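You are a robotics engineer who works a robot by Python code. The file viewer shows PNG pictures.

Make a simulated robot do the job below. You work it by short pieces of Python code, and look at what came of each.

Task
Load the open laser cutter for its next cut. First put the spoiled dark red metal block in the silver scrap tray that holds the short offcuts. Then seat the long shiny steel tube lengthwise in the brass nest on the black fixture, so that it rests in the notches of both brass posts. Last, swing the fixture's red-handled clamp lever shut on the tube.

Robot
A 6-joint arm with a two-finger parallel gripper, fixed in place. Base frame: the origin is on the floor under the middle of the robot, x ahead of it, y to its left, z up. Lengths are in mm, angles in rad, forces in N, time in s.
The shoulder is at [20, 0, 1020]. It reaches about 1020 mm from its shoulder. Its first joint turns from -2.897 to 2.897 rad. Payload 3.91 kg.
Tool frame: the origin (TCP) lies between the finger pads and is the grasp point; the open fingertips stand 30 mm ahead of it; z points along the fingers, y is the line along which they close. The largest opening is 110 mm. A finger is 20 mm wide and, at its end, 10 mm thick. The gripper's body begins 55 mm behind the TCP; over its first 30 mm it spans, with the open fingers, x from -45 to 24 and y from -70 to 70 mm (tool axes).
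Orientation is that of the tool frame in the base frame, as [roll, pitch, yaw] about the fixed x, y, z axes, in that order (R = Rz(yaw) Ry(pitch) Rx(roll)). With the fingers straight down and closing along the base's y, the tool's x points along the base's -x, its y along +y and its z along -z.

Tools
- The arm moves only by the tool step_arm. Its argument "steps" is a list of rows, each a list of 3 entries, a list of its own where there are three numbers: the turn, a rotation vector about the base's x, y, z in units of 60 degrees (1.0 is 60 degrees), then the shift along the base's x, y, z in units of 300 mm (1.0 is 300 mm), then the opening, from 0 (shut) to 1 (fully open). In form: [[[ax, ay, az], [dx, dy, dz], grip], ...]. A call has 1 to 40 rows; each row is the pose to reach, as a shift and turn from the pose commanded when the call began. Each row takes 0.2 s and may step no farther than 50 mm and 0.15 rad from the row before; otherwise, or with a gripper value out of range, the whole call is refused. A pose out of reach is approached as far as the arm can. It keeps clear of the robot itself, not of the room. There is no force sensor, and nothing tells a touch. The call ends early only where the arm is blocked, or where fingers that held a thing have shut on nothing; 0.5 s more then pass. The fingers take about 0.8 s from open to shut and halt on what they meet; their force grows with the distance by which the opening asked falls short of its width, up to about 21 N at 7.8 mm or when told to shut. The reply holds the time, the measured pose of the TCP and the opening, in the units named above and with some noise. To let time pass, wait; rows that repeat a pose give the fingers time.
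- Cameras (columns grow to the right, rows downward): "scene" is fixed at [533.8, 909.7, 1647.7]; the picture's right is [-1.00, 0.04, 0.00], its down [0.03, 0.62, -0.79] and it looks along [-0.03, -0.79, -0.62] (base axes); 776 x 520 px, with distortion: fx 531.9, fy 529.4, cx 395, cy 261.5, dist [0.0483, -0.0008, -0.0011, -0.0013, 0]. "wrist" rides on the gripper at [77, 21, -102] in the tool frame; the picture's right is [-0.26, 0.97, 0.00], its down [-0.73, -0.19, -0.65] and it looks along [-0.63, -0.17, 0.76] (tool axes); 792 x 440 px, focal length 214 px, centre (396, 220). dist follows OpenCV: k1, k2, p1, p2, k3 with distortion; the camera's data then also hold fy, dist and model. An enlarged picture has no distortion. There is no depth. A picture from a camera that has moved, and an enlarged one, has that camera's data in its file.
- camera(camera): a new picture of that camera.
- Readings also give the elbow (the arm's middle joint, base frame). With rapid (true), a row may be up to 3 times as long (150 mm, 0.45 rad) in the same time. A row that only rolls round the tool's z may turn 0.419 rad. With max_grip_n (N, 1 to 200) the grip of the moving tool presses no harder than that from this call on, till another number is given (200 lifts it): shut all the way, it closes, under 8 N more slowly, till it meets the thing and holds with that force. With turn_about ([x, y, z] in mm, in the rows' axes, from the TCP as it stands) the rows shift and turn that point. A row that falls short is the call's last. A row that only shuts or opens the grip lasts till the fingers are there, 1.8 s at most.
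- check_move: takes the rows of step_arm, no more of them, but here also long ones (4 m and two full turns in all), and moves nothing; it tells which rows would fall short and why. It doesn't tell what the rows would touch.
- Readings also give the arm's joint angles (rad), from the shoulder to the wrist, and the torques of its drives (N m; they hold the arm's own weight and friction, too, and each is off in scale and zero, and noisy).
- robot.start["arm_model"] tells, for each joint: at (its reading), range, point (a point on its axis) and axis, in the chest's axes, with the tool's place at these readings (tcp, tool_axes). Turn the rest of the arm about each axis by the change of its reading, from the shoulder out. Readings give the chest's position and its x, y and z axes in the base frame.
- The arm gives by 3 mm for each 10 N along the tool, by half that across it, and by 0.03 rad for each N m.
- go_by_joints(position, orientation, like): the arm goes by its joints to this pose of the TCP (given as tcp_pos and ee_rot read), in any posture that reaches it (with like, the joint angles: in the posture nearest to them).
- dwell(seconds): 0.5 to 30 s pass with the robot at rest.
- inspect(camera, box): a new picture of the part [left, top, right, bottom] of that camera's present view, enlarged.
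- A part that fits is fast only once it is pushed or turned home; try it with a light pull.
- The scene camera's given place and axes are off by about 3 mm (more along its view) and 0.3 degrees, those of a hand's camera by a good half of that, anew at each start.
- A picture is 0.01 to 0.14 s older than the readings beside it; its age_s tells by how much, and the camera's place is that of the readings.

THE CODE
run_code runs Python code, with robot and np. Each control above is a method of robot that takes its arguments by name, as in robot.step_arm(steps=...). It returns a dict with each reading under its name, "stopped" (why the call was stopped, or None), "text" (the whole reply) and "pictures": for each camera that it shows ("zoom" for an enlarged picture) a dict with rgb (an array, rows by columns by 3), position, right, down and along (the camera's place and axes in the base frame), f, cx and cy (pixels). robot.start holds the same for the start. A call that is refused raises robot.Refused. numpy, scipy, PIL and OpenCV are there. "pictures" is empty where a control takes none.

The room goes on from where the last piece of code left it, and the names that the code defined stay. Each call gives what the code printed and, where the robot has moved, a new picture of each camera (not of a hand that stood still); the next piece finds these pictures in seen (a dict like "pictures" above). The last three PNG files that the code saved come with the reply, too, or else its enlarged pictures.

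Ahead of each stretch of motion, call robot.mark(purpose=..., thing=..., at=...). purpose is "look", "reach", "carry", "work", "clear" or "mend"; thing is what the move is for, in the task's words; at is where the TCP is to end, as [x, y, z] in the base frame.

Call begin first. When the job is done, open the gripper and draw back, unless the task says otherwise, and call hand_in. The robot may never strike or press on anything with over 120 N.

Request:
begin()

```text
The code runs in /workdir/runs/start0.
time_s: 0.0
tcp_pos: [311.2, -198.6, 1242.6]
ee_rot: [3.141, 0.003, -3.141]
opening: 110.2
joint angles: [0.602, -0.045, 0.0, 1.518, 0.002, 1.667, -0.604]
joint torques: [0.08, -7.54, 0.43, -10.8, 0.03, 0.2, -0.08]
elbow: [-20.8, 28.2, 1439.0]
chest position: [0.0, -1.4, 1019.8]
chest axes: [[1.0, -0.0002, 0.0], [0.0002, 1.0, 0.0], [0.0, 0.0, 1.0]]
at 0 s; pictures: scene, wrist
```

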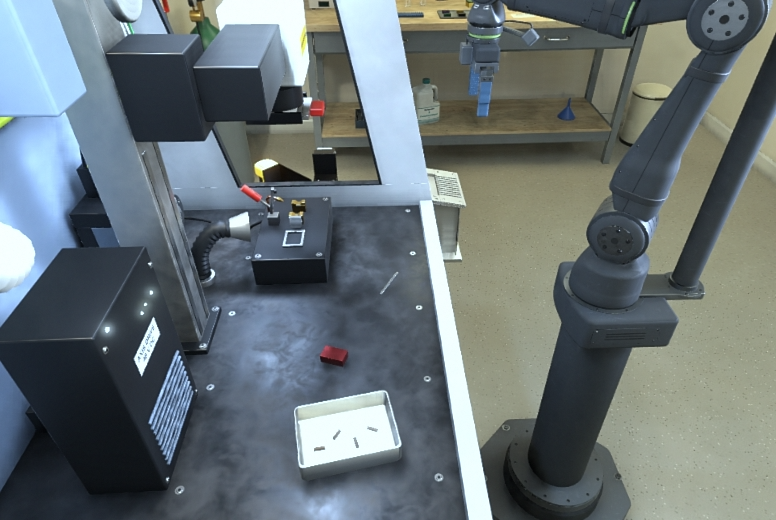

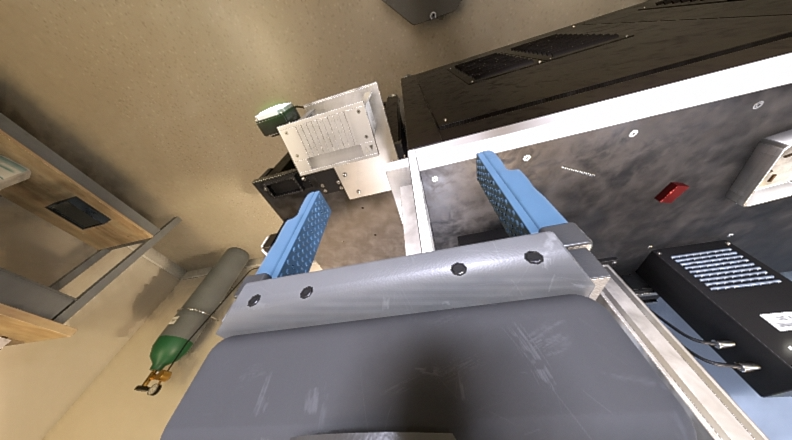

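```python
import json
from PIL import Image
s=robot.start
print(s.keys())
for k,v in s.items():
    if k!='pictures': print(k,v)
for k,p in s['pictures'].items():
    print(k,{a:b for a,b in p.items() if a!='rgb'})
Z={}
Z['fix']=robot.inspect(camera='scene',box=[225,170,355,290])['pictures']['zoom']
Z['tube']=robot.inspect(camera='scene',box=[330,245,450,325])['pictures']['zoom']
Z['blk']=robot.inspect(camera='scene',box=[275,320,395,400])['pictures']['zoom']
for k,p in Z.items(): print(k,p['rgb'].shape,{a:b for a,b in p.items() if a!='rgb'})
```

```text
dict_keys(['stopped', 'text', 'time_s', 'tcp_pos', 'ee_rot', 'opening', 'joint angles', 'joint torques', 'elbow', 'chest position', 'chest axes', 'pictures', 'arm_model'])
stopped None
text time_s: 0.0
tcp_pos: [311.2, -198.6, 1242.6]
ee_rot: [3.141, 0.003, -3.141]
opening: 110.2
joint angles: [0.602, -0.045, 0.0, 1.518, 0.002, 1.667, -0.604]
joint torques: [0.08, -7.54, 0.43, -10.8, 0.03, 0.2, -0.08]
elbow: [-20.8, 28.2, 1439.0]
chest position: [0.0, -1.4, 1019.8]
chest axes: [[1.0, -0.0002, 0.0], [0.0002, 1.0, 0.0], [0.0, 0.0, 1.0]]
time_s 0.0
tcp_pos [311.2, -198.6, 1242.6]
ee_rot [3.141, 0.003, -3.141]
opening 110.2
joint angles [0.602, -0.045, 0.0, 1.518, 0.002, 1.667, -0.604]
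joint torques [0.08, -7.54, 0.43, -10.8, 0.03, 0.2, -0.08]
elbow [-20.8, 28.2, 1439.0]
chest position [0.0, -1.4, 1019.8]
chest axes [[1.0, -0.0002, 0.0], [0.0002, 1.0, 0.0], [0.0, 0.0, 1.0]]
arm_model {'at': [0.60284, -0.04608, 0.0, 1.51913, 0.00175, 1.66661, -0.60319], 'range': [[-2.86234, 2.86234], [-1.46608, 2.05949], [0.0, 0.0], [0.03491, 2.6529], [-2.86234, 2.86234], [-2.00713, 2.00713], [-3.00197, 3.00197]], 'point': [[20.0, 0.0, -170.0], [20.0, 0.0, 0.0], [15.2, 3.3, 125.9], [-20.6, 28.0, 418.2], [86.7, -45.9, 400.8], [309.7, -199.4, 427.4], [309.9, -199.4, 357.4]], 'axis': [[0.0, 0.0, -1.0], [0.567, 0.8237, 0.0], [0.0, 0.0, 0.0], [0.567, 0.8237, 0.0], [0.8198, -0.5643, 0.0977], [0.5669, 0.8238, 0.0017], [0.0026, 0.0002, -1.0]], 'slides': [False, False, False, False, False, False, False], 'tcp': [310.2, -199.4, 222.4], 'tool_axes': [[-1.0, -0.0004, -0.0026], [-0.0004, 1.0, 0.0002], [0.0026, 0.0002, -1.0]]}
scene {'position': array([ 533.8,  909.7, 1647.7]), 'right': array([-0.999 ,  0.0441,  0.    ]), 'down': array([ 0.0272,  0.6151, -0.788 ]), 'along': array([-0.0348, -0.7872, -0.6157]), 'f': 531.9, 'cx': 395.0, 'cy': 261.5, 'fy': 529.4, 'dist': array([ 0.0483, -0.0008, -0.0011, -0.0013,  0.    ]), 'model': 'radial', 'age_s': 0.032}
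wrist {'position': array([ 232.8, -177.1, 1343.8]), 'right': array([0.2586, 0.966 , 0.0021]), 'down': array([ 0.7277, -0.1961,  0.6573]), 'along': array([ 0.6354, -0.1684, -0.7537]), 'f': 213.9, 'cx': 396.0, 'cy': 220.0, 'age_s': 0.017}
fix (519, 776, 3) {'position': array([ 533.8,  909.7, 1647.7]), 'right': array([-0.999 ,  0.0441,  0.    ]), 'down': array([ 0.0272,  0.6151, -0.788 ]), 'along': array([-0.0348, -0.7872, -0.6157]), 'f': 2295.7, 'cx': 838.6, 'cy': 395.7, 'age_s': 0.032}
tube (519, 776, 3) {'position': array([ 533.8,  909.7, 1647.7]), 'right': array([-0.999 ,  0.0441,  0.    ]), 'down': array([ 0.0272,  0.6151, -0.788 ]), 'along': array([-0.0348, -0.7872, -0.6157]), 'f': 3440.9, 'cx': 420.1, 'cy': 106.9, 'age_s': 0.032}
blk (519, 776, 3) {'position': array([ 533.8,  909.7, 1647.7]), 'right': array([-0.999 ,  0.0441,  0.    ]), 'down': array([ 0.0272,  0.6151, -0.788 ]), 'along': array([-0.0348, -0.7872, -0.6157]), 'f': 3444.7, 'cx': 774.8, 'cy': -379.7, 'age_s': 0.032}
at 0 s; pictures: 002_zoom.png, 003_zoom.png, 004_zoom.png
```

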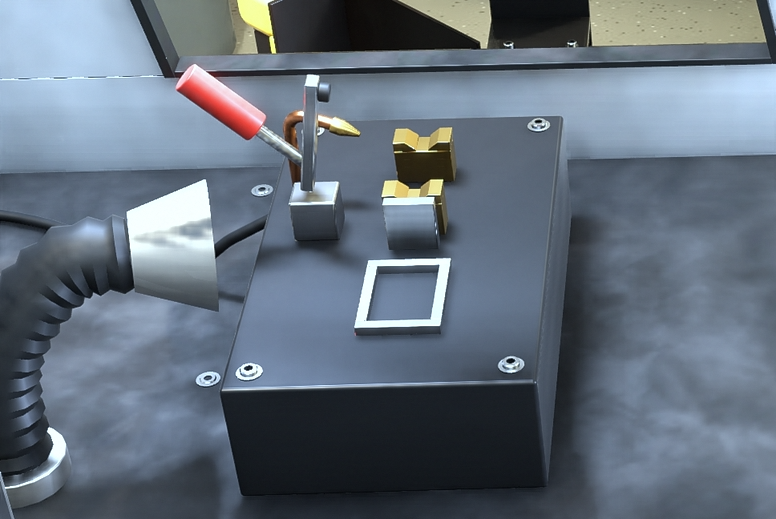

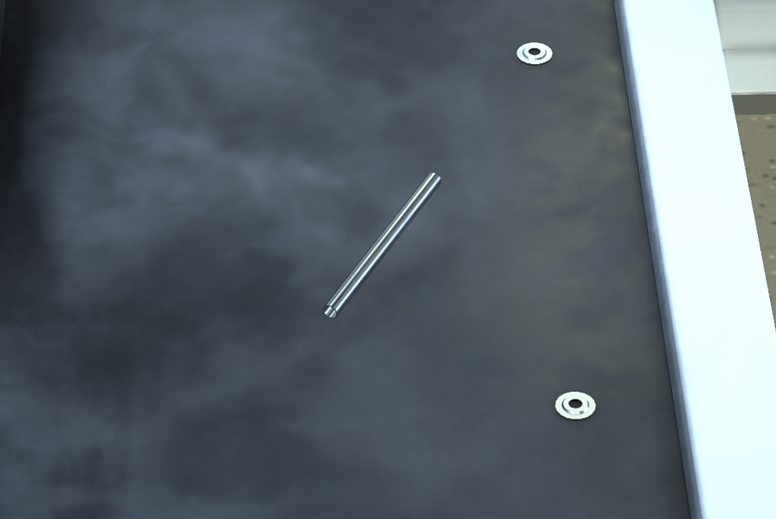

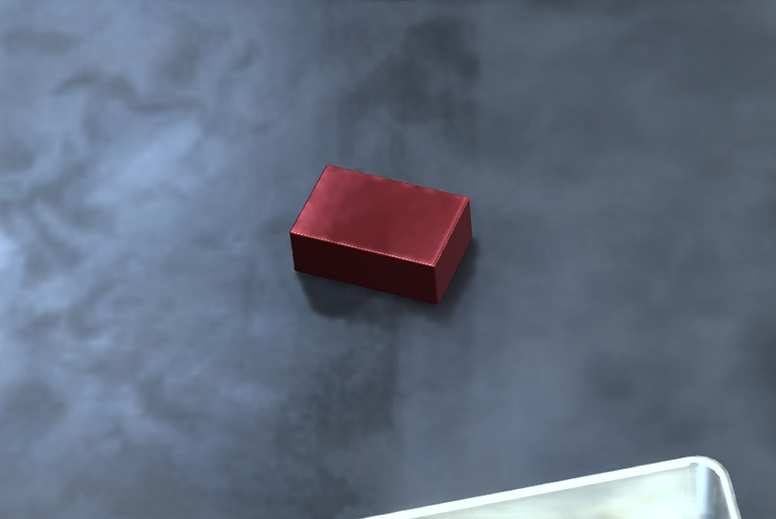

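```python
Z['w1']=robot.inspect(camera='wrist',box=[510,120,650,200])['pictures']['zoom']
Z['w2']=robot.inspect(camera='wrist',box=[620,85,792,225])['pictures']['zoom']
Z['fix2']=robot.inspect(camera='scene',box=[235,178,325,238])['pictures']['zoom']
for k,p in Z.items(): print(k,p['rgb'].shape,{a:b for a,b in p.items() if a in('f','cx','cy')})
```

```text
fix (519, 776, 3) {'f': 2295.7, 'cx': 838.6, 'cy': 395.7}
tube (519, 776, 3) {'f': 3440.9, 'cx': 420.1, 'cy': 106.9}
blk (519, 776, 3) {'f': 3444.7, 'cx': 774.8, 'cy': -379.7}
w1 (440, 792, 3) {'f': 1176.4, 'cx': -616.0, 'cy': 550.0}
w2 (440, 792, 3) {'f': 672.2, 'cx': -452.6, 'cy': 424.3}
fix2 (519, 776, 3) {'f': 4588.4, 'cx': 1375.2, 'cy': 721.6}
at 0 s; pictures: 005_zoom.png, 006_zoom.png, 007_zoom.png
```

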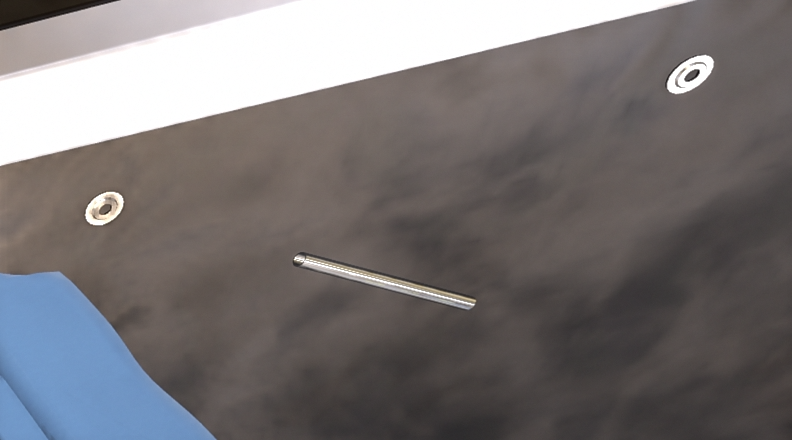

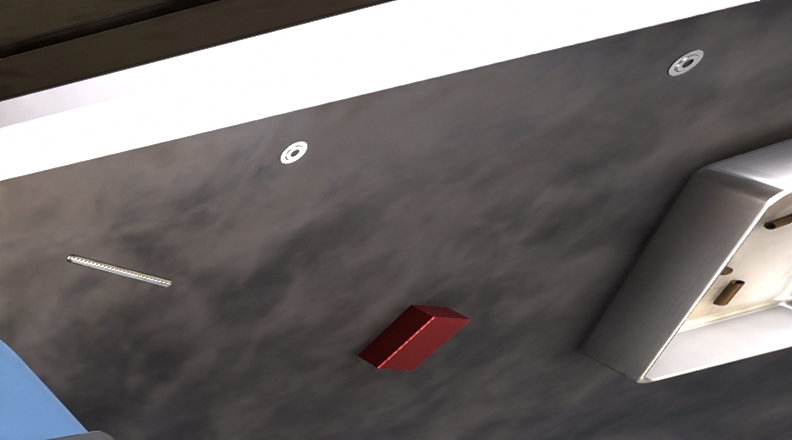

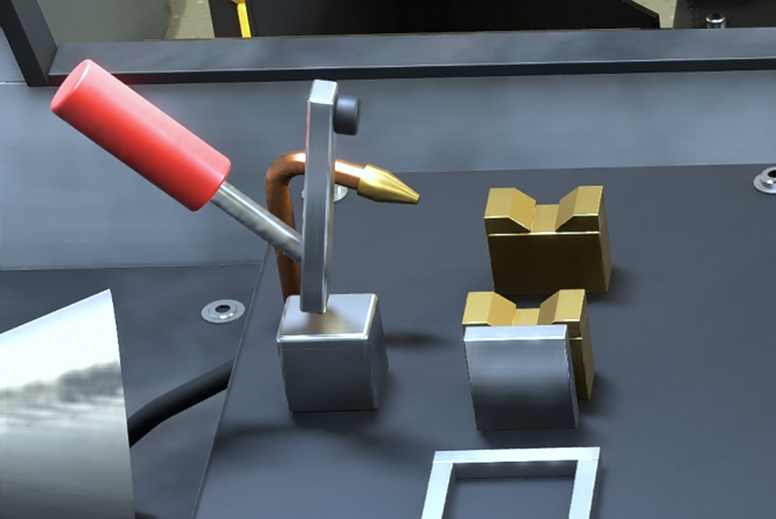

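```python
import cv2
from scipy.spatial.transform import Rotation as Rot
np.set_printoptions(precision=2,suppress=True)
def ray(p,u,v):
    x=(u-p['cx'])/p['f']; y=(v-p['cy'])/p.get('fy',p['f'])
    if 'dist' in p:
        K=np.array([[p['f'],0,p['cx']],[0,p['fy'],p['cy']],[0,0,1]])
        x,y=cv2.undistortPoints(np.array([[[u,v]]],float),K,np.array(p['dist']))[0,0]
    d=x*np.array(p['right'])+y*np.array(p['down'])+np.array(p['along'])
    return np.array(p['position'],float),d/np.linalg.norm(d)
def tri(*obs):
    A=np.zeros((3,3));b=np.zeros(3);rs=[ray(*o) for o in obs]
    for o,d in rs:
        M=np.eye(3)-np.outer(d,d);A+=M;b+=M@o
    X=np.linalg.solve(A,b)
    return X,[round(float(np.linalg.norm(np.cross(X-o,d))),2) for o,d in rs]
def onz(p,u,v,z):
    o,d=ray(p,u,v);return o+d*(z-o[2])/d[2]
def proj(p,X):
    d=np.array(X,float)-p['position'];z=d@p['along'];x=d@p['right']/z;y=d@p['down']/z
    if 'dist' in p:
        k1,k2,p1,p2,k3=p['dist'];r=x*x+y*y;c=1+k1*r+k2*r*r
        x,y=x*c+2*p1*x*y+p2*(r+2*x*x),y*c+p1*(r+2*y*y)+2*p2*x*y
    return np.array([p['cx']+p['f']*x,p['cy']+p.get('fy',p['f'])*y])
S0=s['pictures']['scene'];W0=s['pictures']['wrist']
print('bolt2',tri((Z['tube'],534,52),(Z['w1'],105,208)))
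print('bolt3',tri((Z['tube'],575,404),(Z['w1'],691,75)))
print('bolt4',tri((S0,427,379),(Z['w2'],686,63)))
print('bolt1',tri((S0,409,211),(W0,435,179)))
print('tubeA',tri((Z['tube'],435,177),(Z['w1'],299,260)))
print('tubeB',tri((Z['tube'],330,312),(Z['w1'],473,303)))
print('blk top far right',tri((Z['blk'],470,197),(Z['w2'],434,316)))
print('blk top near right',tri((Z['blk'],436,265),(Z['w2'],469,319)))
print('blk top near left',tri((Z['blk'],290,232),(Z['w2'],414,370)))
print('blk top far left',tri((Z['blk'],328,165),(Z['w2'],378,368)))
```

```text
bolt2 (array([459.76,  13.66, 970.39]), [3.22, 3.22])
bolt3 (array([459.92, 183.66, 971.32]), [3.07, 3.07])
bolt4 (array([460.25, 353.94, 971.53]), [2.65, 2.65])
bolt1 (array([ 457.97, -155.96,  969.55]), [5.45, 5.45])
tubeA (array([495.54,  79.45, 972.78]), [3.53, 3.53])
tubeB (array([529.47, 142.22, 973.43]), [3.31, 3.31])
blk top far right (array([588.13, 297.94, 985.51]), [3.2, 3.2])
blk top near right (array([596.27, 320.39, 985.43]), [3.36, 3.36])
blk top near left (array([633.45, 308.27, 986.1 ]), [3.15, 3.15])
blk top far left (array([625.43, 284.91, 985.66]), [3.44, 3.44])
at 0 s; pictures: none, as the robot has not moved
```

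```python
zt=970.5
def height(p,ub,vb,zb,ut,vt):
    B=onz(p,ub,vb,zb);o,d=ray(p,ut,vt)
    t=((B-o)[:2]@d[:2])/(d[:2]@d[:2]);return B,o+t*d
F=Z['fix'];F2=Z['fix2']
print(height(F,240,495,zt,222,389));print(height(F,547,486,zt,537,381))
zf=1030
for uv in [(222,389),(537,381),(563,117),(300,122)]: print('fix',onz(F,*uv,zf))
print('stop',height(F2,476,430,zf,465,340),height(F2,577,428,zf,568,338))
print('far post',height(F2,495,293,zf,486,220),height(F2,608,291,zf,600,217))
print('near post',height(F2,591,399,zf,581,319))
print('pivot block',height(F2,289,411,zf,278,338),height(F2,379,409,zf,369,336))
for uv in [(295,407),(386,391),(402,445),(300,469)]: print('tray',onz(S0,*uv,1005))
print(height(S0,303,480,zt,300,469),height(S0,402,459,zt,402,445))
Z['tray']=robot.inspect(camera='scene',box=[275,380,425,490])['pictures']['zoom']
Z['head']=robot.inspect(camera='scene',box=[90,0,400,210])['pictures']['zoom']
Z['grip']=robot.inspect(camera='scene',box=[420,0,600,125])['pictures']['zoom']
```

```text
(array([770.24, 105.03, 970.5 ]), array([ 768.5 ,  104.53, 1030.98]))
(array([631.36, 104.84, 970.5 ]), array([ 631.03,  104.8 , 1030.94]))
fix [ 768.88  103.25 1030.  ]
fix [ 631.18  103.57 1030.  ]
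fix [ 631.   -120.32 1030.  ]
fix [ 766.24 -121.33 1030.  ]
stop (array([ 707.71,   -2.11, 1030.  ]), array([ 707.23,   -2.2 , 1055.45])) (array([ 683.77,   -1.89, 1030.  ]), array([ 683.17,   -1.99, 1055.45]))
far post (array([ 709.62,  -62.4 , 1030.  ]), array([ 709.34,  -62.45, 1051.16])) (array([ 681.67,  -62.09, 1030.  ]), array([ 681.43,  -62.12, 1051.46]))
near post (array([ 681.56,  -14.13, 1030.  ]), array([ 681.53,  -14.14, 1052.82]))
pivot block (array([ 753.32,  -12.17, 1030.  ]), array([ 752.91,  -12.27, 1050.74])) (array([ 731.9 ,  -12.08, 1030.  ]), array([ 731.51,  -12.16, 1050.76]))
tray [ 657.    424.78 1005.  ]
tray [ 524.75  402.41 1005.  ]
tray [ 505.81  493.79 1005.  ]
tray [ 640.08  522.33 1005.  ]
(array([640.14, 517.75, 970.5 ]), array([641.25, 518.05, 997.89])) (array([505.49, 493.3 , 970.5 ]), array([ 505.78,  493.28, 1004.21]))
at 0 s; pictures: 008_zoom.png, 009_zoom.png, 010_zoom.png
```

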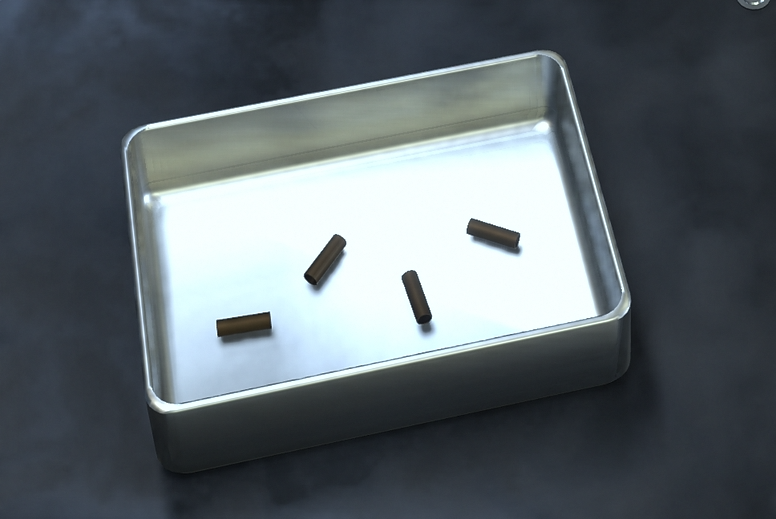

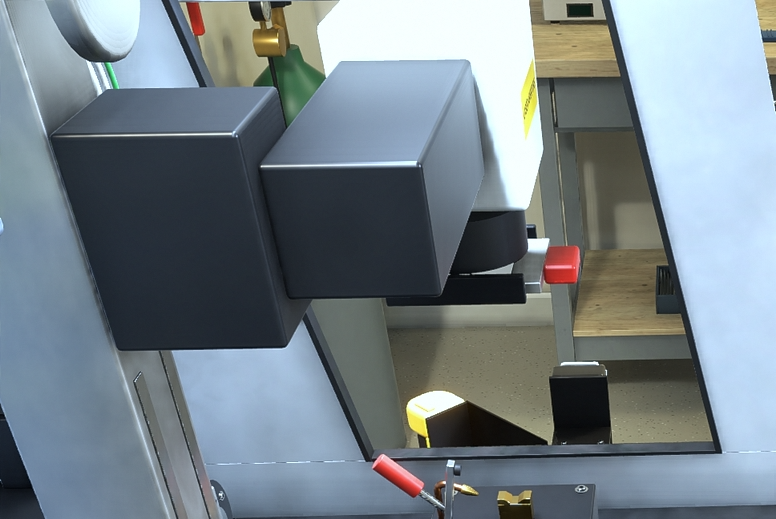

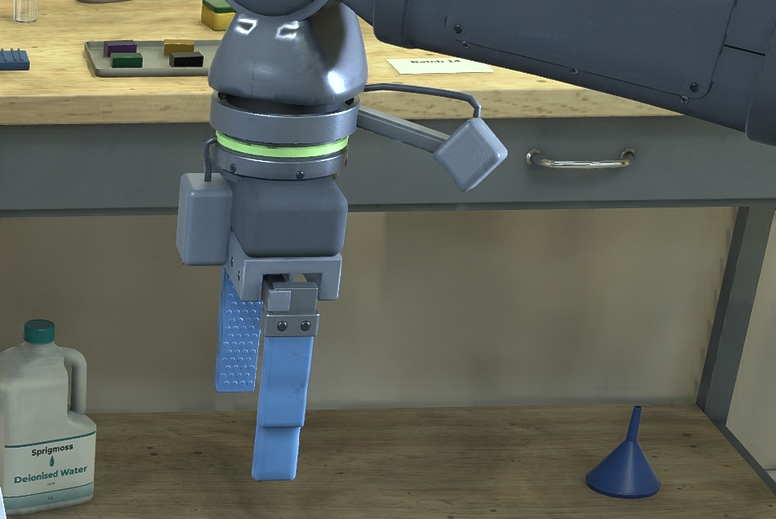

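```python
H=Z['head']
def onx(p,u,v,x):
    o,d=ray(p,u,v);return o+d*(x-o[0])/d[0]
def ony(p,u,v,y):
    o,d=ray(p,u,v);return o+d*(y-o[1])/d[1]
for n,uv in dict(lens_right=(528,245),lens_front_bottom=(470,273),white_near_bot_right=(527,209),white_far_bot_right=(543,150),red=(579,283),redtop=(579,247),blackbar_r=(524,303),blackbar_l=(387,305)).items():
    print(n,[ony(H,*uv,y) for y in(100,50,0,-50,-100)])
for uv in [(184,353),(208,353),(220,308),(211,308),(200,343),(211,312)]: print('col',onz(S0,*uv,975))
for n,uv in dict(car_nbr=(285,347),car_nbl=(118,349),car_ntr=(236,135),car_ftr=(277,88),arm_nbr=(441,295),arm_nbl=(290,297),arm_ntr=(420,165),arm_ftr=(470,61)).items():
    print(n,[ony(H,*uv,y) for y in(300,280,260,200,100)])
print('wall',onz(S0,420,205,970),onz(S0,335,207,970),onz(S0,185,211,970))
print('rail',onz(S0,420,205,970),onz(S0,467,519,970),onz(S0,492,519,985))
Z['head2']=robot.inspect(camera='scene',box=[235,65,345,140])['pictures']['zoom']
Z['w3']=robot.inspect(camera='wrist',box=[560,220,792,440])['pictures']['zoom']
Z['w4']=robot.inspect(camera='wrist',box=[360,120,560,270])['pictures']['zoom']
```

```text
lens_right [array([ 639.23,  100.  , 1336.17]), array([ 645.74,   50.  , 1316.93]), array([ 652.25,    0.  , 1297.7 ]), array([ 658.76,  -50.  , 1278.46]), array([ 665.28, -100.  , 1259.22])]
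lens_front_bottom [array([ 677.46,  100.  , 1318.7 ]), array([ 686.33,   50.  , 1298.38]), array([ 695.2 ,    0.  , 1278.07]), array([ 704.07,  -50.  , 1257.75]), array([ 712.94, -100.  , 1237.43])]
white_near_bot_right [array([ 637.47,  100.  , 1358.79]), array([ 643.88,   50.  , 1340.95]), array([ 650.28,    0.  , 1323.11]), array([ 656.68,  -50.  , 1305.27]), array([ 663.08, -100.  , 1287.43])]
white_far_bot_right [array([ 624.25,  100.  , 1394.13]), array([ 629.84,   50.  , 1378.47]), array([ 635.43,    0.  , 1362.81]), array([ 641.01,  -50.  , 1347.15]), array([ 646.6 , -100.  , 1331.49])]
red [array([ 609.61,  100.  , 1310.86]), array([ 614.29,   50.  , 1290.05]), array([ 618.97,    0.  , 1269.25]), array([ 623.65,  -50.  , 1248.45]), array([ 628.33, -100.  , 1227.65])]
redtop [array([ 607.7 ,  100.  , 1334.35]), array([ 612.26,   50.  , 1315.  ]), array([ 616.83,    0.  , 1295.65]), array([ 621.39,  -50.  , 1276.3 ]), array([ 625.95, -100.  , 1256.95])]
blackbar_r [array([ 645.77,  100.  , 1298.12]), array([ 652.68,   50.  , 1276.53]), array([ 659.6 ,    0.  , 1254.94]), array([ 666.51,  -50.  , 1233.36]), array([ 673.43, -100.  , 1211.77])]
blackbar_l [array([ 732.78,  100.  , 1298.44]), array([ 745.06,   50.  , 1276.87]), array([ 757.35,    0.  , 1255.3 ]), array([ 769.64,  -50.  , 1233.74]), array([ 781.92, -100.  , 1212.17])]
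col [858.33 283.32 975.  ]
col [818.81 285.36 975.  ]
col [822.79 174.85 975.  ]
col [839.1  174.07 975.  ]
col [837.6  261.65 975.  ]
col [836.67 184.87 975.  ]
car_nbr [array([ 736.59,  300.  , 1364.02]), array([ 743.24,  280.  , 1354.72]), array([ 749.89,  260.  , 1345.41]), array([ 769.85,  200.  , 1317.49]), array([ 803.11,  100.  , 1270.97])]
car_nbl [array([ 816.82,  300.  , 1364.64]), array([ 826.1 ,  280.  , 1355.36]), array([ 835.38,  260.  , 1346.07]), array([ 863.23,  200.  , 1318.22]), array([ 909.65,  100.  , 1271.79])]
car_ntr [array([ 736.19,  300.  , 1465.14]), array([ 742.83,  280.  , 1459.15]), array([ 749.46,  260.  , 1453.16]), array([ 769.38,  200.  , 1435.19]), array([ 802.58,  100.  , 1405.25])]
car_ftr [array([ 713.97,  300.  , 1484.71]), array([ 719.88,  280.  , 1479.37]), array([ 725.8 ,  260.  , 1474.02]), array([ 743.53,  200.  , 1457.98]), array([ 773.08,  100.  , 1431.25])]
arm_nbr [array([ 657.19,  300.  , 1389.27]), array([ 661.24,  280.  , 1380.79]), array([ 665.29,  260.  , 1372.31]), array([ 677.43,  200.  , 1346.88]), array([ 697.67,  100.  , 1304.49])]
arm_nbl [array([ 728.71,  300.  , 1389.61]), array([ 735.1 ,  280.  , 1381.15]), array([ 741.49,  260.  , 1372.68]), array([ 760.67,  200.  , 1347.28]), array([ 792.64,  100.  , 1304.95])]
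arm_ntr [array([ 657.67,  300.  , 1450.9 ]), array([ 661.74,  280.  , 1444.44]), array([ 665.8 ,  260.  , 1437.98]), array([ 677.99,  200.  , 1418.62]), array([ 698.31,  100.  , 1386.34])]
arm_ftr [array([ 629.51,  300.  , 1494.82]), array([ 632.65,  280.  , 1489.8 ]), array([ 635.79,  260.  , 1484.79]), array([ 645.21,  200.  , 1469.74]), array([ 660.91,  100.  , 1444.67])]
wall [ 425.92 -174.66  970.  ] [ 628.7  -174.36  970.  ] [ 976.11 -170.04  970.  ]
rail [ 425.92 -174.66  970.  ] [427.68 579.37 970.  ] [399.11 587.88 985.  ]
at 0 s; pictures: 011_zoom.png, 012_zoom.png, 013_zoom.png
```

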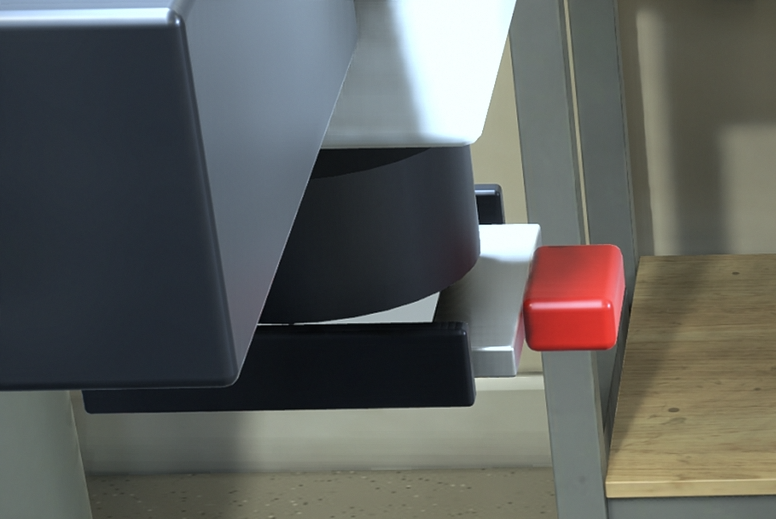

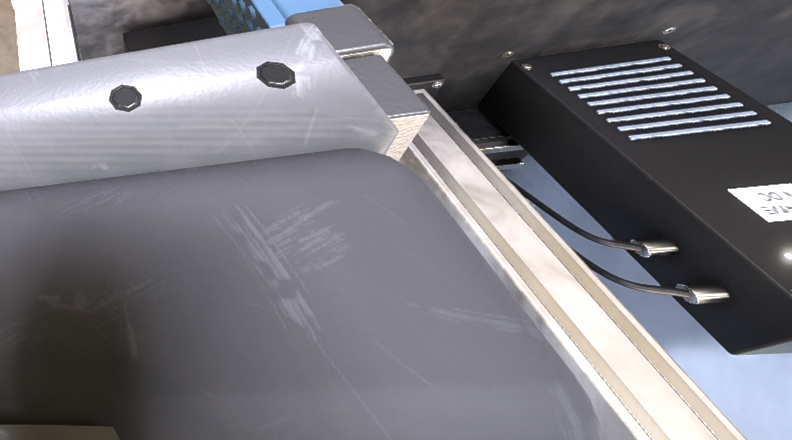

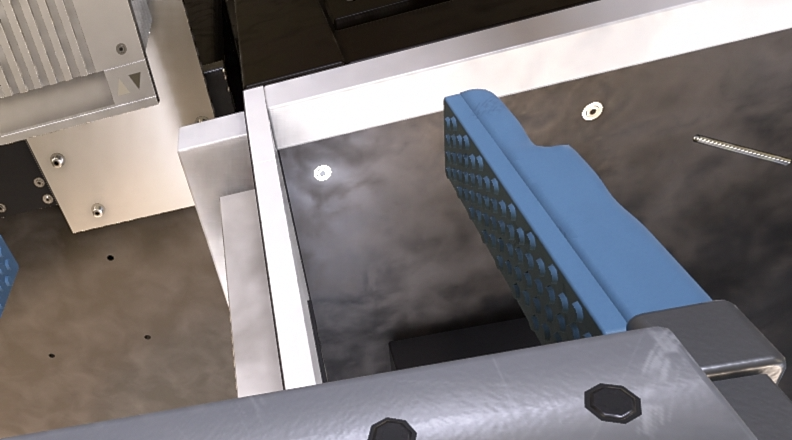

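```python
for i in range(4):
    r=robot.camera(camera='wrist'); print({k:v for k,v in r.items() if k not in('pictures',)}, r['pictures']['wrist']['position'], r['pictures']['wrist']['along']*100)
def Rm(e): return Rot.from_euler('xyz',e).as_matrix()
P0=np.array(s['tcp_pos']);R0=Rm(s['ee_rot'])
for t in [(-10,65,30),(10,65,30),(-10,-55,30),(10,-55,30),(77,21,-102)]:
    print(t,proj(Z['grip'],P0+R0@t),proj(W0,P0+R0@np.array(t)))
for t in [(-10,55,30),(10,55,30),(10,65,30)]: print(t,proj(Z['w4'],P0+R0@t))
T=Z['tray']
for uv in [(122,128),(560,47),(632,315),(150,413)]: print('rim',onz(T,*uv,1005))
for uv in [(217,328),(271,321),(310,279),(342,239),(408,272),(425,319),(468,226),(519,241)]: print('offcut',onz(T,*uv,976))
for uv in [(160,205),(545,130)]: print('floor',onz(T,*uv,973))
for uv in [(470,197),(436,265),(290,232),(328,165)]: print('blk',onz(Z['blk'],*uv,985.5))
print(height(Z['blk'],437,304,zt,436,265),height(Z['blk'],295,271,zt,290,232))
Z['fing']=robot.inspect(camera='scene',box=[440,60,530,120])['pictures']['zoom']
Z['wfl']=robot.inspect(camera='wrist',box=[240,175,400,285])['pictures']['zoom']
```

```text
{'stopped': None, 'text': 'taken', 'taken': ''} [ 232.8 -177.1 1343.8] [ 63.54 -16.84 -75.37]
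{'stopped': None, 'text': 'taken', 'taken': ''} [ 232.8 -177.1 1343.8] [ 63.54 -16.84 -75.37]
{'stopped': None, 'text': 'taken', 'taken': ''} [ 232.8 -177.1 1343.8] [ 63.54 -16.84 -75.37]
{'stopped': None, 'text': 'taken', 'taken': ''} [ 232.8 -177.1 1343.8] [ 63.54 -16.84 -75.37]
(-10, 65, 30) [247.76 468.46] [489.61 176.03]
(10, 65, 30) [288.22 467.85] [490.18 148.8 ]
(-10, -55, 30) [210.8  379.35] [330.74 211.31]
(10, -55, 30) [248.08 378.85] [318.29 190.51]
(77, 21, -102) [442.76 160.07] [ 210.69 1003.46]
(-10, 55, 30) [439.2  174.03]
(10, 55, 30) [436.8   96.04]
(10, 65, 30) [484.53  84.46]
rim [ 658.84  424.65 1005.  ]
rim [ 523.96  399.81 1005.  ]
rim [ 506.4   495.77 1005.  ]
rim [ 641.17  520.31 1005.  ]
offcut [628.74 475.99 976.  ]
offcut [612.83 474.36 976.  ]
offcut [601.87 460.57 976.  ]
offcut [592.7  446.97 976.  ]
offcut [572.27 459.45 976.  ]
offcut [566.95 475.71 976.  ]
offcut [554.04 444.04 976.  ]
offcut [538.42 450.08 976.  ]
floor [650.18 430.11 973.  ]
floor [529.33 407.26 973.  ]
blk [585.3 300.2 985.5]
blk [593.28 322.78 985.5 ]
blk [630.75 310.12 985.5 ]
blk [622.42 287.44 985.5 ]
(array([593.94, 322.54, 970.5 ]), array([593.31, 322.48, 985.16])) (array([630.78, 309.92, 970.5 ]), array([630.78, 309.92, 985.28]))
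at 0 s; pictures: 018_zoom.png, 019_zoom.png
```

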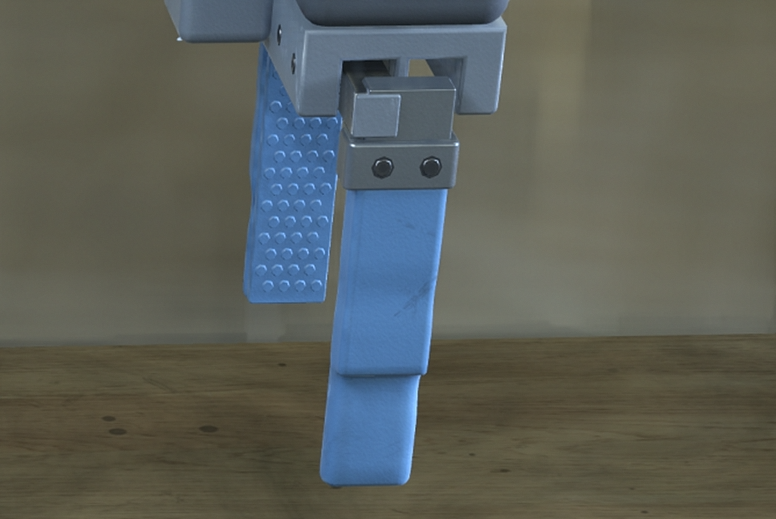

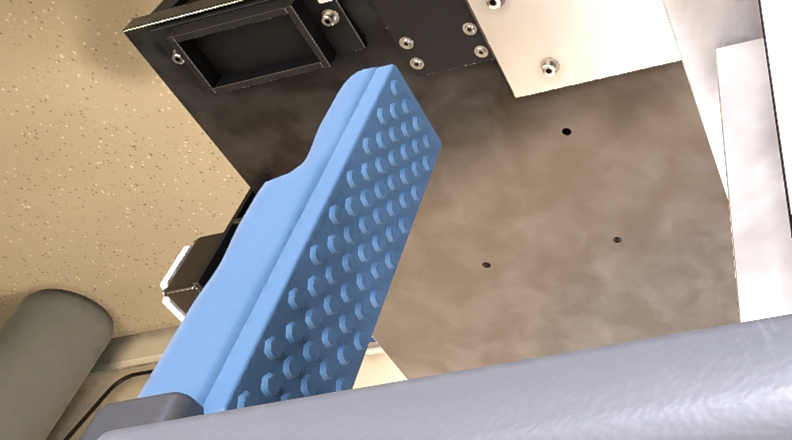

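```python
from scipy.spatial.transform import Slerp
from scipy.special import comb
CP=np.array([310.7,-199.2,1242.4]); CR=R0.copy(); CG=1.0
LOG=[]
RD=np.diag([-1.,1,-1])
def ori(yaw,tilt=0):
    return Rot.from_euler('y',-tilt,degrees=True).as_matrix()@Rot.from_euler('z',yaw,degrees=True).as_matrix()@RD
def bez(ctrl,t):
    ctrl=np.array(ctrl,float);n=len(ctrl)-1
    return sum(comb(n,i)*np.outer((1-t)**(n-i)*t**i,ctrl[i]) for i in range(n+1))
def sm(x): x=np.clip(x,0,1); return x*x*(3-2*x)
def plan(ctrl,R=None,g=None,vmax=42,wmax=0.13,rwin=(0,1),gwin=(0,1),nmin=2):
    R=CR if R is None else R; g=CG if g is None else g
    t=np.linspace(0,1,400);pts=bez([CP]+list(ctrl),t)
    L=np.r_[0,np.cumsum(np.linalg.norm(np.diff(pts,axis=0),axis=1))]+1e-9*t
    sl=Slerp([0,1],Rot.from_matrix([CR,R]))
    for n in range(nmin,41):
        u=sm(np.arange(n+1)/n)
        P=np.stack([np.interp(u*L[-1],L,pts[:,k]) for k in range(3)],1)
        a=np.clip((u-rwin[0])/(rwin[1]-rwin[0]),0,1)
        if rwin!=(0,1): a=0.5*a+0.5*sm(a)
        Rs=sl(a)
        if np.linalg.norm(np.diff(P,axis=0),axis=1).max()<=vmax and (Rs[1:]*Rs[:-1].inv()).magnitude().max()<=wmax: break
    G=CG+(g-CG)*np.clip((u-gwin[0])/(gwin[1]-gwin[0]),0,1)
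    return [(P[i],Rs[i].as_matrix(),float(G[i])) for i in range(1,n+1)]
def rows(poses):
    return [[(Rot.from_matrix(R@CR.T).as_rotvec()/(np.pi/3)).tolist(),((np.array(P)-CP)/300).tolist(),float(g)] for P,R,g in poses]
def go(poses,**kw):
    global CP,CR,CG,last
    r=robot.step_arm(steps=rows(poses),**kw);last=r
    CP,CR,CG=np.array(poses[-1][0],float),poses[-1][1].copy(),poses[-1][2]
    LOG.append((CP.copy(),CR.copy(),CG,r))
    print(r['text']);print('stopped',r['stopped'],'cmd',CP,'err',np.array(r['tcp_pos'])-CP,'rot err mrad',Rot.from_matrix(Rm(r['ee_rot'])@CR.T).as_rotvec()*1000)
    return r
ps=plan([(315,20,1235),(560,290,1160),(609,304,1062)],ori(71.3),0.58)
print(len(ps));print(robot.check_move(steps=rows(ps))['text'])
robot.mark(purpose='reach',thing='spoiled dark red metal block',at=[609,304,1007])
r=go(ps)
```

```text
23
every row is in reach
time_s: 5.4
tcp_pos: [608.2, 304.9, 1062.3]
ee_rot: [3.139, -0.007, -1.894]
opening: 62.9
joint angles: [-0.478, 0.768, 0.0, 0.918, -0.003, 1.457, -0.77]
joint torques: [0.27, -28.29, 0.53, -10.75, 0.04, 0.29, -0.12]
elbow: [260.3, 125.6, 1342.6]
joints allow a turn about the tool's z of: [3.665, -2.094]
chest position: [0.1, -1.4, 1019.8]
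chest axes: [[1.0, 0.0, -0.0001], [0.0, 1.0, 0.0], [0.0001, 0.0, 1.0]]
stopped None cmd [ 609.  304. 1062.] err [-0.8  0.9  0.3] rot err mrad [-5.81  4.69  3.16]
at 5 s; pictures: scene, wrist
```

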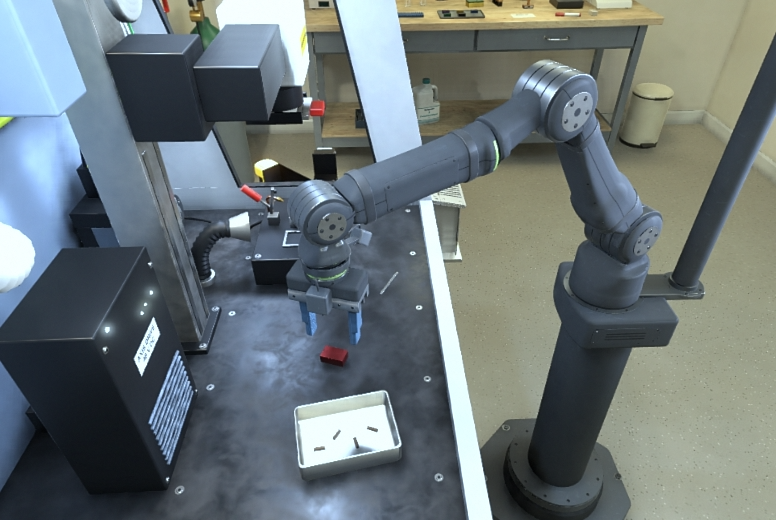

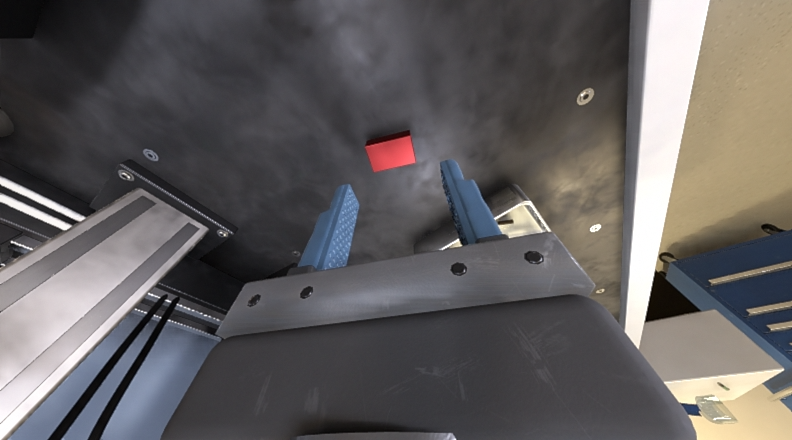

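```python
S1=seen['scene'];W1=seen['wrist']
Z['b_w']=robot.inspect(camera='wrist',box=[320,115,490,215])['pictures']['zoom']
Z['b_s']=robot.inspect(camera='scene',box=[275,295,395,375])['pictures']['zoom']
Z['b_w2']=robot.inspect(camera='wrist',box=[480,75,640,305])['pictures']['zoom']
print({a:b for a,b in Z['b_w'].items() if a!='rgb'});print({a:b for a,b in W1.items() if a!='rgb'});print({a:b for a,b in r['pictures']['wrist'].items() if a!='rgb'} if r['pictures'] else None)
```

```text
{'position': array([ 565.8,  239.3, 1164.1]), 'right': array([-0.83,  0.55, -0.  ]), 'down': array([0.42, 0.63, 0.65]), 'along': array([ 0.36,  0.54, -0.76]), 'f': 941.1, 'cx': 356.4, 'cy': 462.0, 'age_s': 0.034}
{'position': array([ 565.8,  239.3, 1164.1]), 'right': array([-0.83,  0.55, -0.  ]), 'down': array([0.42, 0.63, 0.65]), 'along': array([ 0.36,  0.54, -0.76]), 'f': 213.9, 'cx': 396.0, 'cy': 220.0, 'age_s': 0.034}
None
at 5 s; pictures: 023_zoom.png, 024_zoom.png, 025_zoom.png
```

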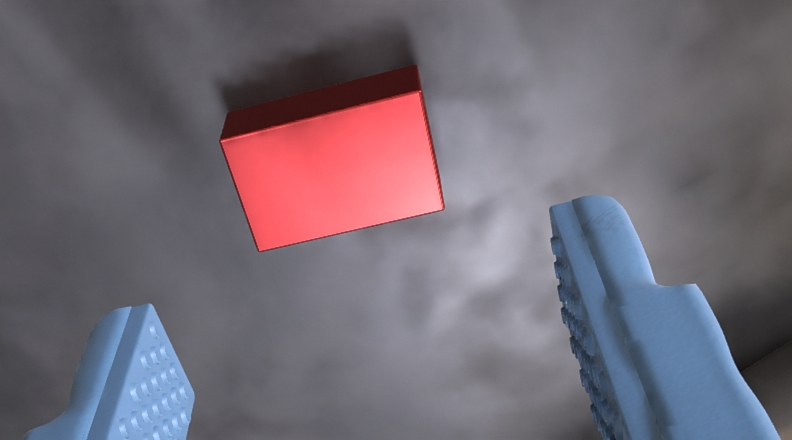

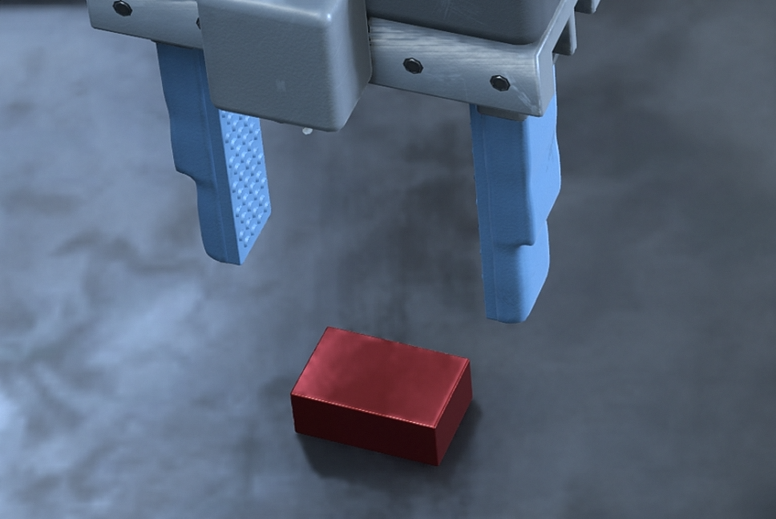

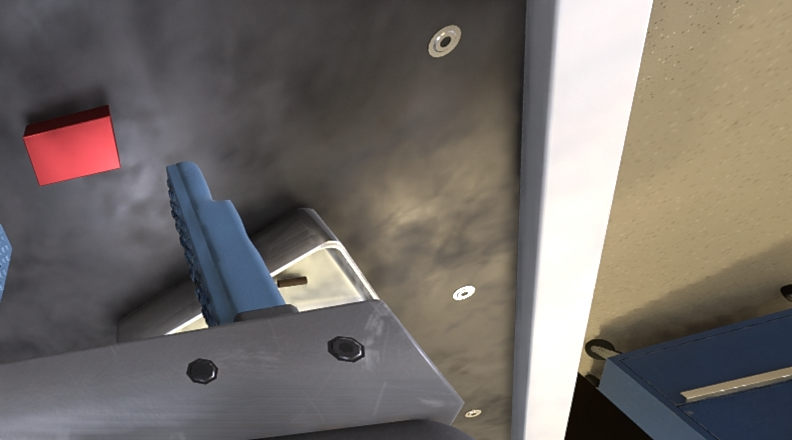

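```python
from scipy.optimize import least_squares
POSE={0:(P0,R0),1:(np.array(r['tcp_pos']),Rm(r['ee_rot']))}
OBS=[] # name,pic,pose idx (None = scene),u,v,sigma px
TOBS=[] # tool point, pose idx, pic, is_wrist,u,v
def ob(n,p,k,u,v,sg=None): OBS.append((n,p,k,u,v,sg or (1.5 if p['f']>600 else 0.7)))
ob('bolt2',Z['tube'],None,534,52);ob('bolt2',Z['w1'],0,105,209)
ob('bolt3',Z['tube'],None,575,404);ob('bolt3',Z['w1'],0,692,75)
ob('bolt4',S0,None,427,379);ob('bolt4',Z['w2'],0,687,63);ob('bolt4',Z['b_w2'],1,445.5,41.5)
ob('bolt5',S0,None,438.5,477.5);ob('bolt5',Z['b_w2'],1,464,293.5)
for n,a,b,c in [('bFR',(470,197),(434,316),(421,91)),('bNR',(436,265),(469,319),(444,210)),('bNL',(290,232),(414,370),(259,252)),('bFL',(328,165),(378,368),(220,140))]:
    ob(n,Z['blk'],None,*a);ob(n,Z['w2'],0,*b);ob(n,Z['b_w'],1,*c)
ob('bFRb',Z['w2'],0,413,305);ob('bFRb',Z['b_w'],1,417,65)
ob('bFLb',Z['w2'],0,359,355);ob('bFLb',Z['b_w'],1,228,112)
ob('boltL4',S0,None,210,387);ob('boltL4',W1,1,296,254,1.5)
ob('boltL3',S0,None,232,313);ob('boltL3',W1,1,150.5,155)
for t,k,p,w,u,v in [((10,31.45,30),1,Z['b_w'],1,550,206),((10,-31.45,30),1,Z['b_w'],1,152,303),((-10,-31.45,30),1,Z['b_w'],1,195,394),
  ((-10,-31.45,30),1,Z['b_s'],0,240,265),((10,-31.45,30),1,Z['b_s'],0,271,213),((-10,31.45,30),1,Z['b_s'],0,485,319),
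  ((10,55,30),0,Z['w4'],1,444,96),((-10,55,30),0,Z['w4'],1,445,173),((10,-55,30),0,Z['wfl'],1,394,64),((-10,-55,30),0,Z['wfl'],1,442,142),
  ((-10,-55,30),0,Z['fing'],0,247,303),((10,-55,30),0,Z['fing'],0,325,302)]: TOBS.append((np.array(t,float),k,p,w,u,v))
def pose_c(k,x):
    i=13+6*list(POSE).index(k);P,R=POSE[k];return P+x[i:i+3],Rot.from_rotvec(x[i+3:i+6]/1000).as_matrix()@R
def cam(p,k,x=None):
    x=X if x is None else x
    q={a:b for a,b in p.items()};A=np.stack([p['right'],p['down'],p['along']],1)
    if k is None:
        pos=p['position']+x[0:3];A=Rot.from_rotvec(x[3:6]/1000).as_matrix()@A
    else:
        P,R=POSE[k];P2,R2=pose_c(k,x)
        pos=P2+R2@(R.T@(p['position']-P)+x[6:9]);A=R2@Rot.from_rotvec(x[9:12]/1000).as_matrix()@R.T@A
    q['position']=pos;q['right'],q['down'],q['along']=A.T;return q
def BA(verbose=True):
    global X,PT
    names=[n for n in dict.fromkeys(o[0] for o in OBS)];nc=13+6*len(POSE)
    x0=np.r_[np.zeros(nc),np.concatenate([tri(*[(o[1],o[3],o[4]) for o in OBS if o[0]==n])[0] for n in names])]
    def res(x):
        out=[]
        for n,p,k,u,v,sg in OBS:
            j=nc+3*names.index(n);out+=list((proj(cam(p,k,x),x[j:j+3])-(u,v))/sg)
        for t,k,p,w,u,v in TOBS:
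            P,R=pose_c(k,x);Y=P+R@(t+[0,np.sign(t[1])*x[12],0]);c=cam(p,k if w else None,x)
            out+=list((proj(c,Y)-(u,v))/(0.6*p['f']/((Y-c['position'])@c['along'])))
        out+=list(x[0:3]/3)+list(x[3:6]/5)+list(x[6:9]/1.7)+list(x[9:12]/3)+[x[12]/1]
        for i in range(len(POSE)): out+=list(x[13+6*i:16+6*i]/0.5)+list(x[16+6*i:19+6*i]/2)
        return np.array(out)
    so=least_squares(res,x0,loss='soft_l1',f_scale=1.5);X=so.x
    sd=np.sqrt(np.diag(np.linalg.inv(so.jac.T@so.jac)))
    PT={n:X[nc+3*i:nc+3*i+3] for i,n in enumerate(names)}
    print('scene',X[:6],'wrist',X[6:12],'pad',X[12]);print(X[13:nc].reshape(-1,6))
    if verbose:
        for i,n in enumerate(names): print(n,PT[n],sd[nc+3*i:nc+3*i+3],[so.fun[2*j:2*j+2].round(1).tolist() for j,o in enumerate(OBS) if o[0]==n])
        print(so.fun[2*len(OBS):2*len(OBS)+2*len(TOBS)].round(1))
BA()
```

```text
scene [ 1.21  0.09  0.38 -5.28 -1.64  1.31] wrist [ 1.58  0.72 -0.88  0.7   0.19  1.12] pad 1.0908230451949146
[[ 0.01 -0.   -0.14 -0.62 -0.22 -0.21]
 [-0.05  0.    0.13  0.1   0.8   0.19]]
bolt2 [460.36  11.45 974.32] [0.7  0.68 0.78] [[0.4, 0.2], [-0.0, 0.4]]
bolt3 [460.36 180.92 974.49] [0.65 0.68 0.75] [[0.1, 0.1], [-0.0, 0.1]]
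bolt4 [460.53 350.53 974.01] [0.74 0.79 1.05] [[0.2, -0.3], [-0.2, -0.1], [0.0, 0.1]]
bolt5 [460.88 519.86 973.92] [0.95 1.11 1.19] [[-0.2, 0.1], [0.1, -0.0]]
bFR [588.89 295.65 987.91] [0.64 0.63 0.82] [[-0.9, 0.0], [0.4, 0.0], [0.3, -0.4]]
bNR [597.12 318.37 987.92] [0.67 0.66 0.83] [[-1.7, 0.0], [1.0, -0.1], [0.4, -0.8]]
bNL [634.13 305.5  987.95] [0.69 0.65 0.84] [[-0.2, -0.3], [-0.9, -0.2], [0.4, 0.3]]
bFL [625.96 282.41 987.7 ] [0.67 0.64 0.84] [[-0.4, -0.3], [-0.3, -0.5], [0.3, 0.0]]
bFRb [588.91 295.27 974.67] [0.7  0.8  1.48] [[-0.0, 0.0], [0.0, 0.0]]
bFLb [625.58 282.06 974.46] [0.82 0.78 1.5 ] [[-0.1, 0.1], [0.0, -0.0]]
boltL4 [804.   350.21 973.89] [1.55 1.68 2.13] [[0.0, 0.0], [-0.1, 0.0]]
boltL3 [803.55 180.72 973.81] [1.77 1.24 1.72] [[0.2, 0.4], [-0.2, 0.1]]
[ 1.7 -2.5  0.1 -2.4  0.8 -1.1  1.3  1.   1.4 -0.5  2.4  0.4 -2.   1.6
 -1.7  1.7 -2.2  1.5 -1.8  2.8  0.1 -0.1 -0.4 -0.2]
at 5 s; pictures: none, as the robot has not moved
```

```python
Tc=cam(T,None)
print(height(Tc,400,430,973,400,364))
for uv in [(122,128),(560,47),(632,315),(150,413)]: print('rim',onz(Tc,*uv,1007))
for uv in [(217,328),(271,321),(310,279),(342,239),(408,272),(425,319),(468,226),(519,241)]: print('offcut',onz(Tc,*uv,978.5))
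robot.mark(purpose='reach',thing='spoiled dark red metal block',at=[611.7,300.3,1009.5])
ps=plan([(611.7,300.3,1040),(611.7,300.3,1009.5)],ori(70.6),0.52,vmax=20)
ps.append((ps[-1][0],ps[-1][1],0.0))
r=go(ps)
Z['g1']=robot.inspect(camera='scene',box=[275,315,395,395])['pictures']['zoom']
Z['g1w']=robot.inspect(camera='wrist',box=[320,135,490,235])['pictures']['zoom']
```

```text
(array([576.93, 504.51, 973.  ]), array([ 575.26,  504.35, 1006.35]))
rim [ 661.97  420.64 1007.  ]
rim [ 526.88  395.65 1007.  ]
rim [ 509.19  492.1  1007.  ]
rim [ 644.05  516.78 1007.  ]
offcut [631.67 472.45 978.5 ]
offcut [615.75 470.81 978.5 ]
offcut [604.81 456.96 978.5 ]
offcut [595.66 443.3  978.5 ]
offcut [575.2  455.83 978.5 ]
offcut [569.85 472.15 978.5 ]
offcut [556.97 440.36 978.5 ]
offcut [541.34 446.41 978.5 ]
time_s: 7.7
tcp_pos: [611.3, 300.1, 1008.7]
ee_rot: [3.14, 0.0, -1.911]
opening: 39.1
joint angles: [-0.469, 0.801, 0.0, 0.997, 0.002, 1.344, -0.761]
joint torques: [0.03, -28.49, 0.5, -10.28, 0.04, 0.24, -0.07]
elbow: [269.9, 126.5, 1332.6]
joints allow a turn about the tool's z of: [3.665, -2.094]
chest position: [0.0, -1.4, 1019.8]
chest axes: [[1.0, 0.0, 0.0], [0.0, 1.0, 0.0], [0.0, 0.0, 1.0]]
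stopped None cmd [ 611.7  300.3 1009.5] err [-0.4 -0.2 -0.8] rot err mrad [ 0.53  1.5  -1.61]
at 8 s; pictures: scene, wrist, 027_zoom.png, 028_zoom.png
```

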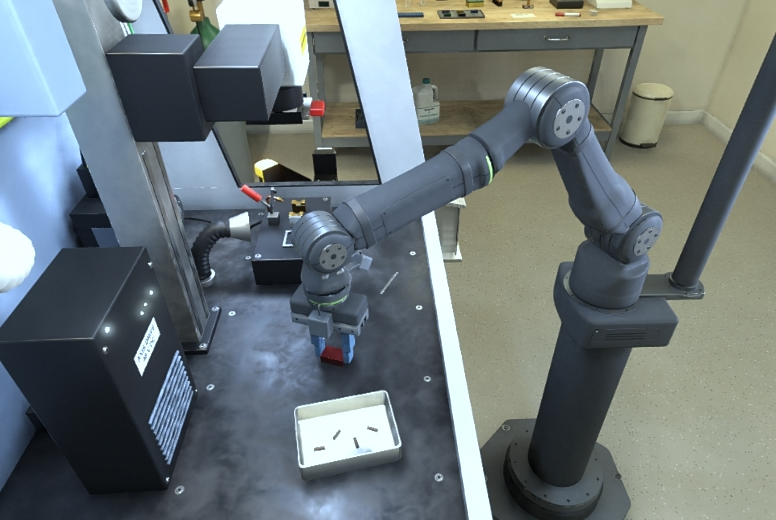

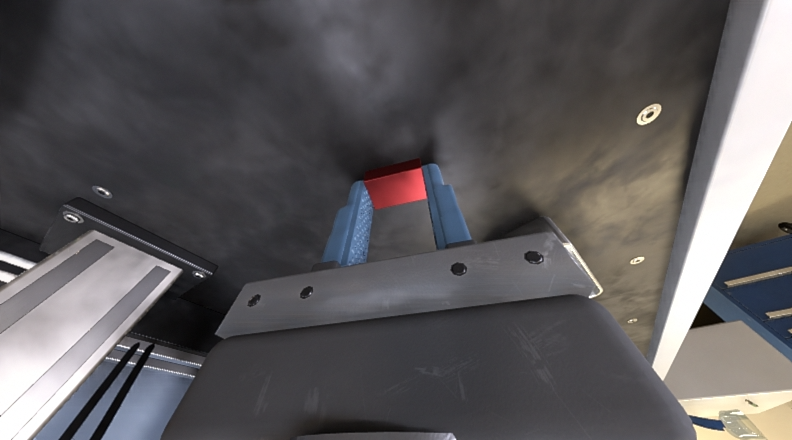

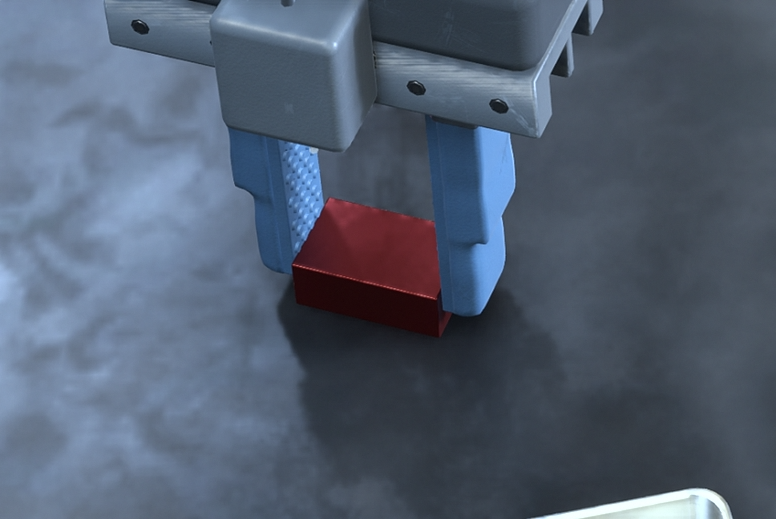

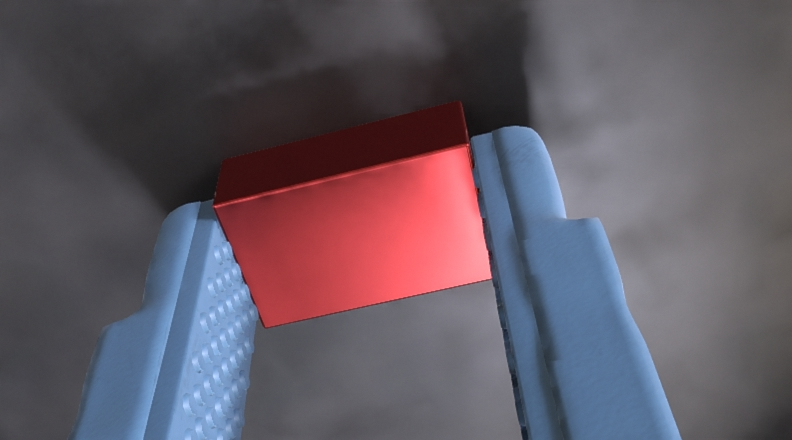

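```python
POSE[2]=(np.array(r['tcp_pos']),Rm(r['ee_rot']));W2=seen['wrist']
robot.mark(purpose='carry',thing='spoiled dark red metal block',at=[598.1,487.1,1013])
ps=plan([(611.7,300.3,1085),(602,420,1080),(598.1,487.1,1058)],ori(100.4),vmax=36)
r=go(ps)
POSE[3]=(np.array(r['tcp_pos']),Rm(r['ee_rot']))
Z['t_s']=robot.inspect(camera='scene',box=[275,380,425,490])['pictures']['zoom']
Z['t_w']=robot.inspect(camera='wrist',box=[270,55,540,205])['pictures']['zoom']
```

```text
time_s: 10.1
tcp_pos: [597.7, 488.8, 1057.8]
ee_rot: [3.141, 0.004, -1.389]
opening: 39.1
joint angles: [-0.7, 1.075, 0.0, 0.377, 0.003, 1.689, -1.052]
joint torques: [0.34, -34.99, 0.47, -10.76, 0.03, 0.14, -0.11]
elbow: [291.6, 228.6, 1244.6]
joints allow a turn about the tool's z of: [4.014, -1.92]
chest position: [0.0, -1.4, 1019.8]
chest axes: [[1.0, 0.0, 0.0], [0.0, 1.0, 0.0], [0.0, 0.0, 1.0]]
stopped None cmd [ 598.1  487.1 1058. ] err [-0.4  1.7 -0.2] rot err mrad [3.83 1.31 0.28]
at 10 s; pictures: scene, wrist, 031_zoom.png, 032_zoom.png
```

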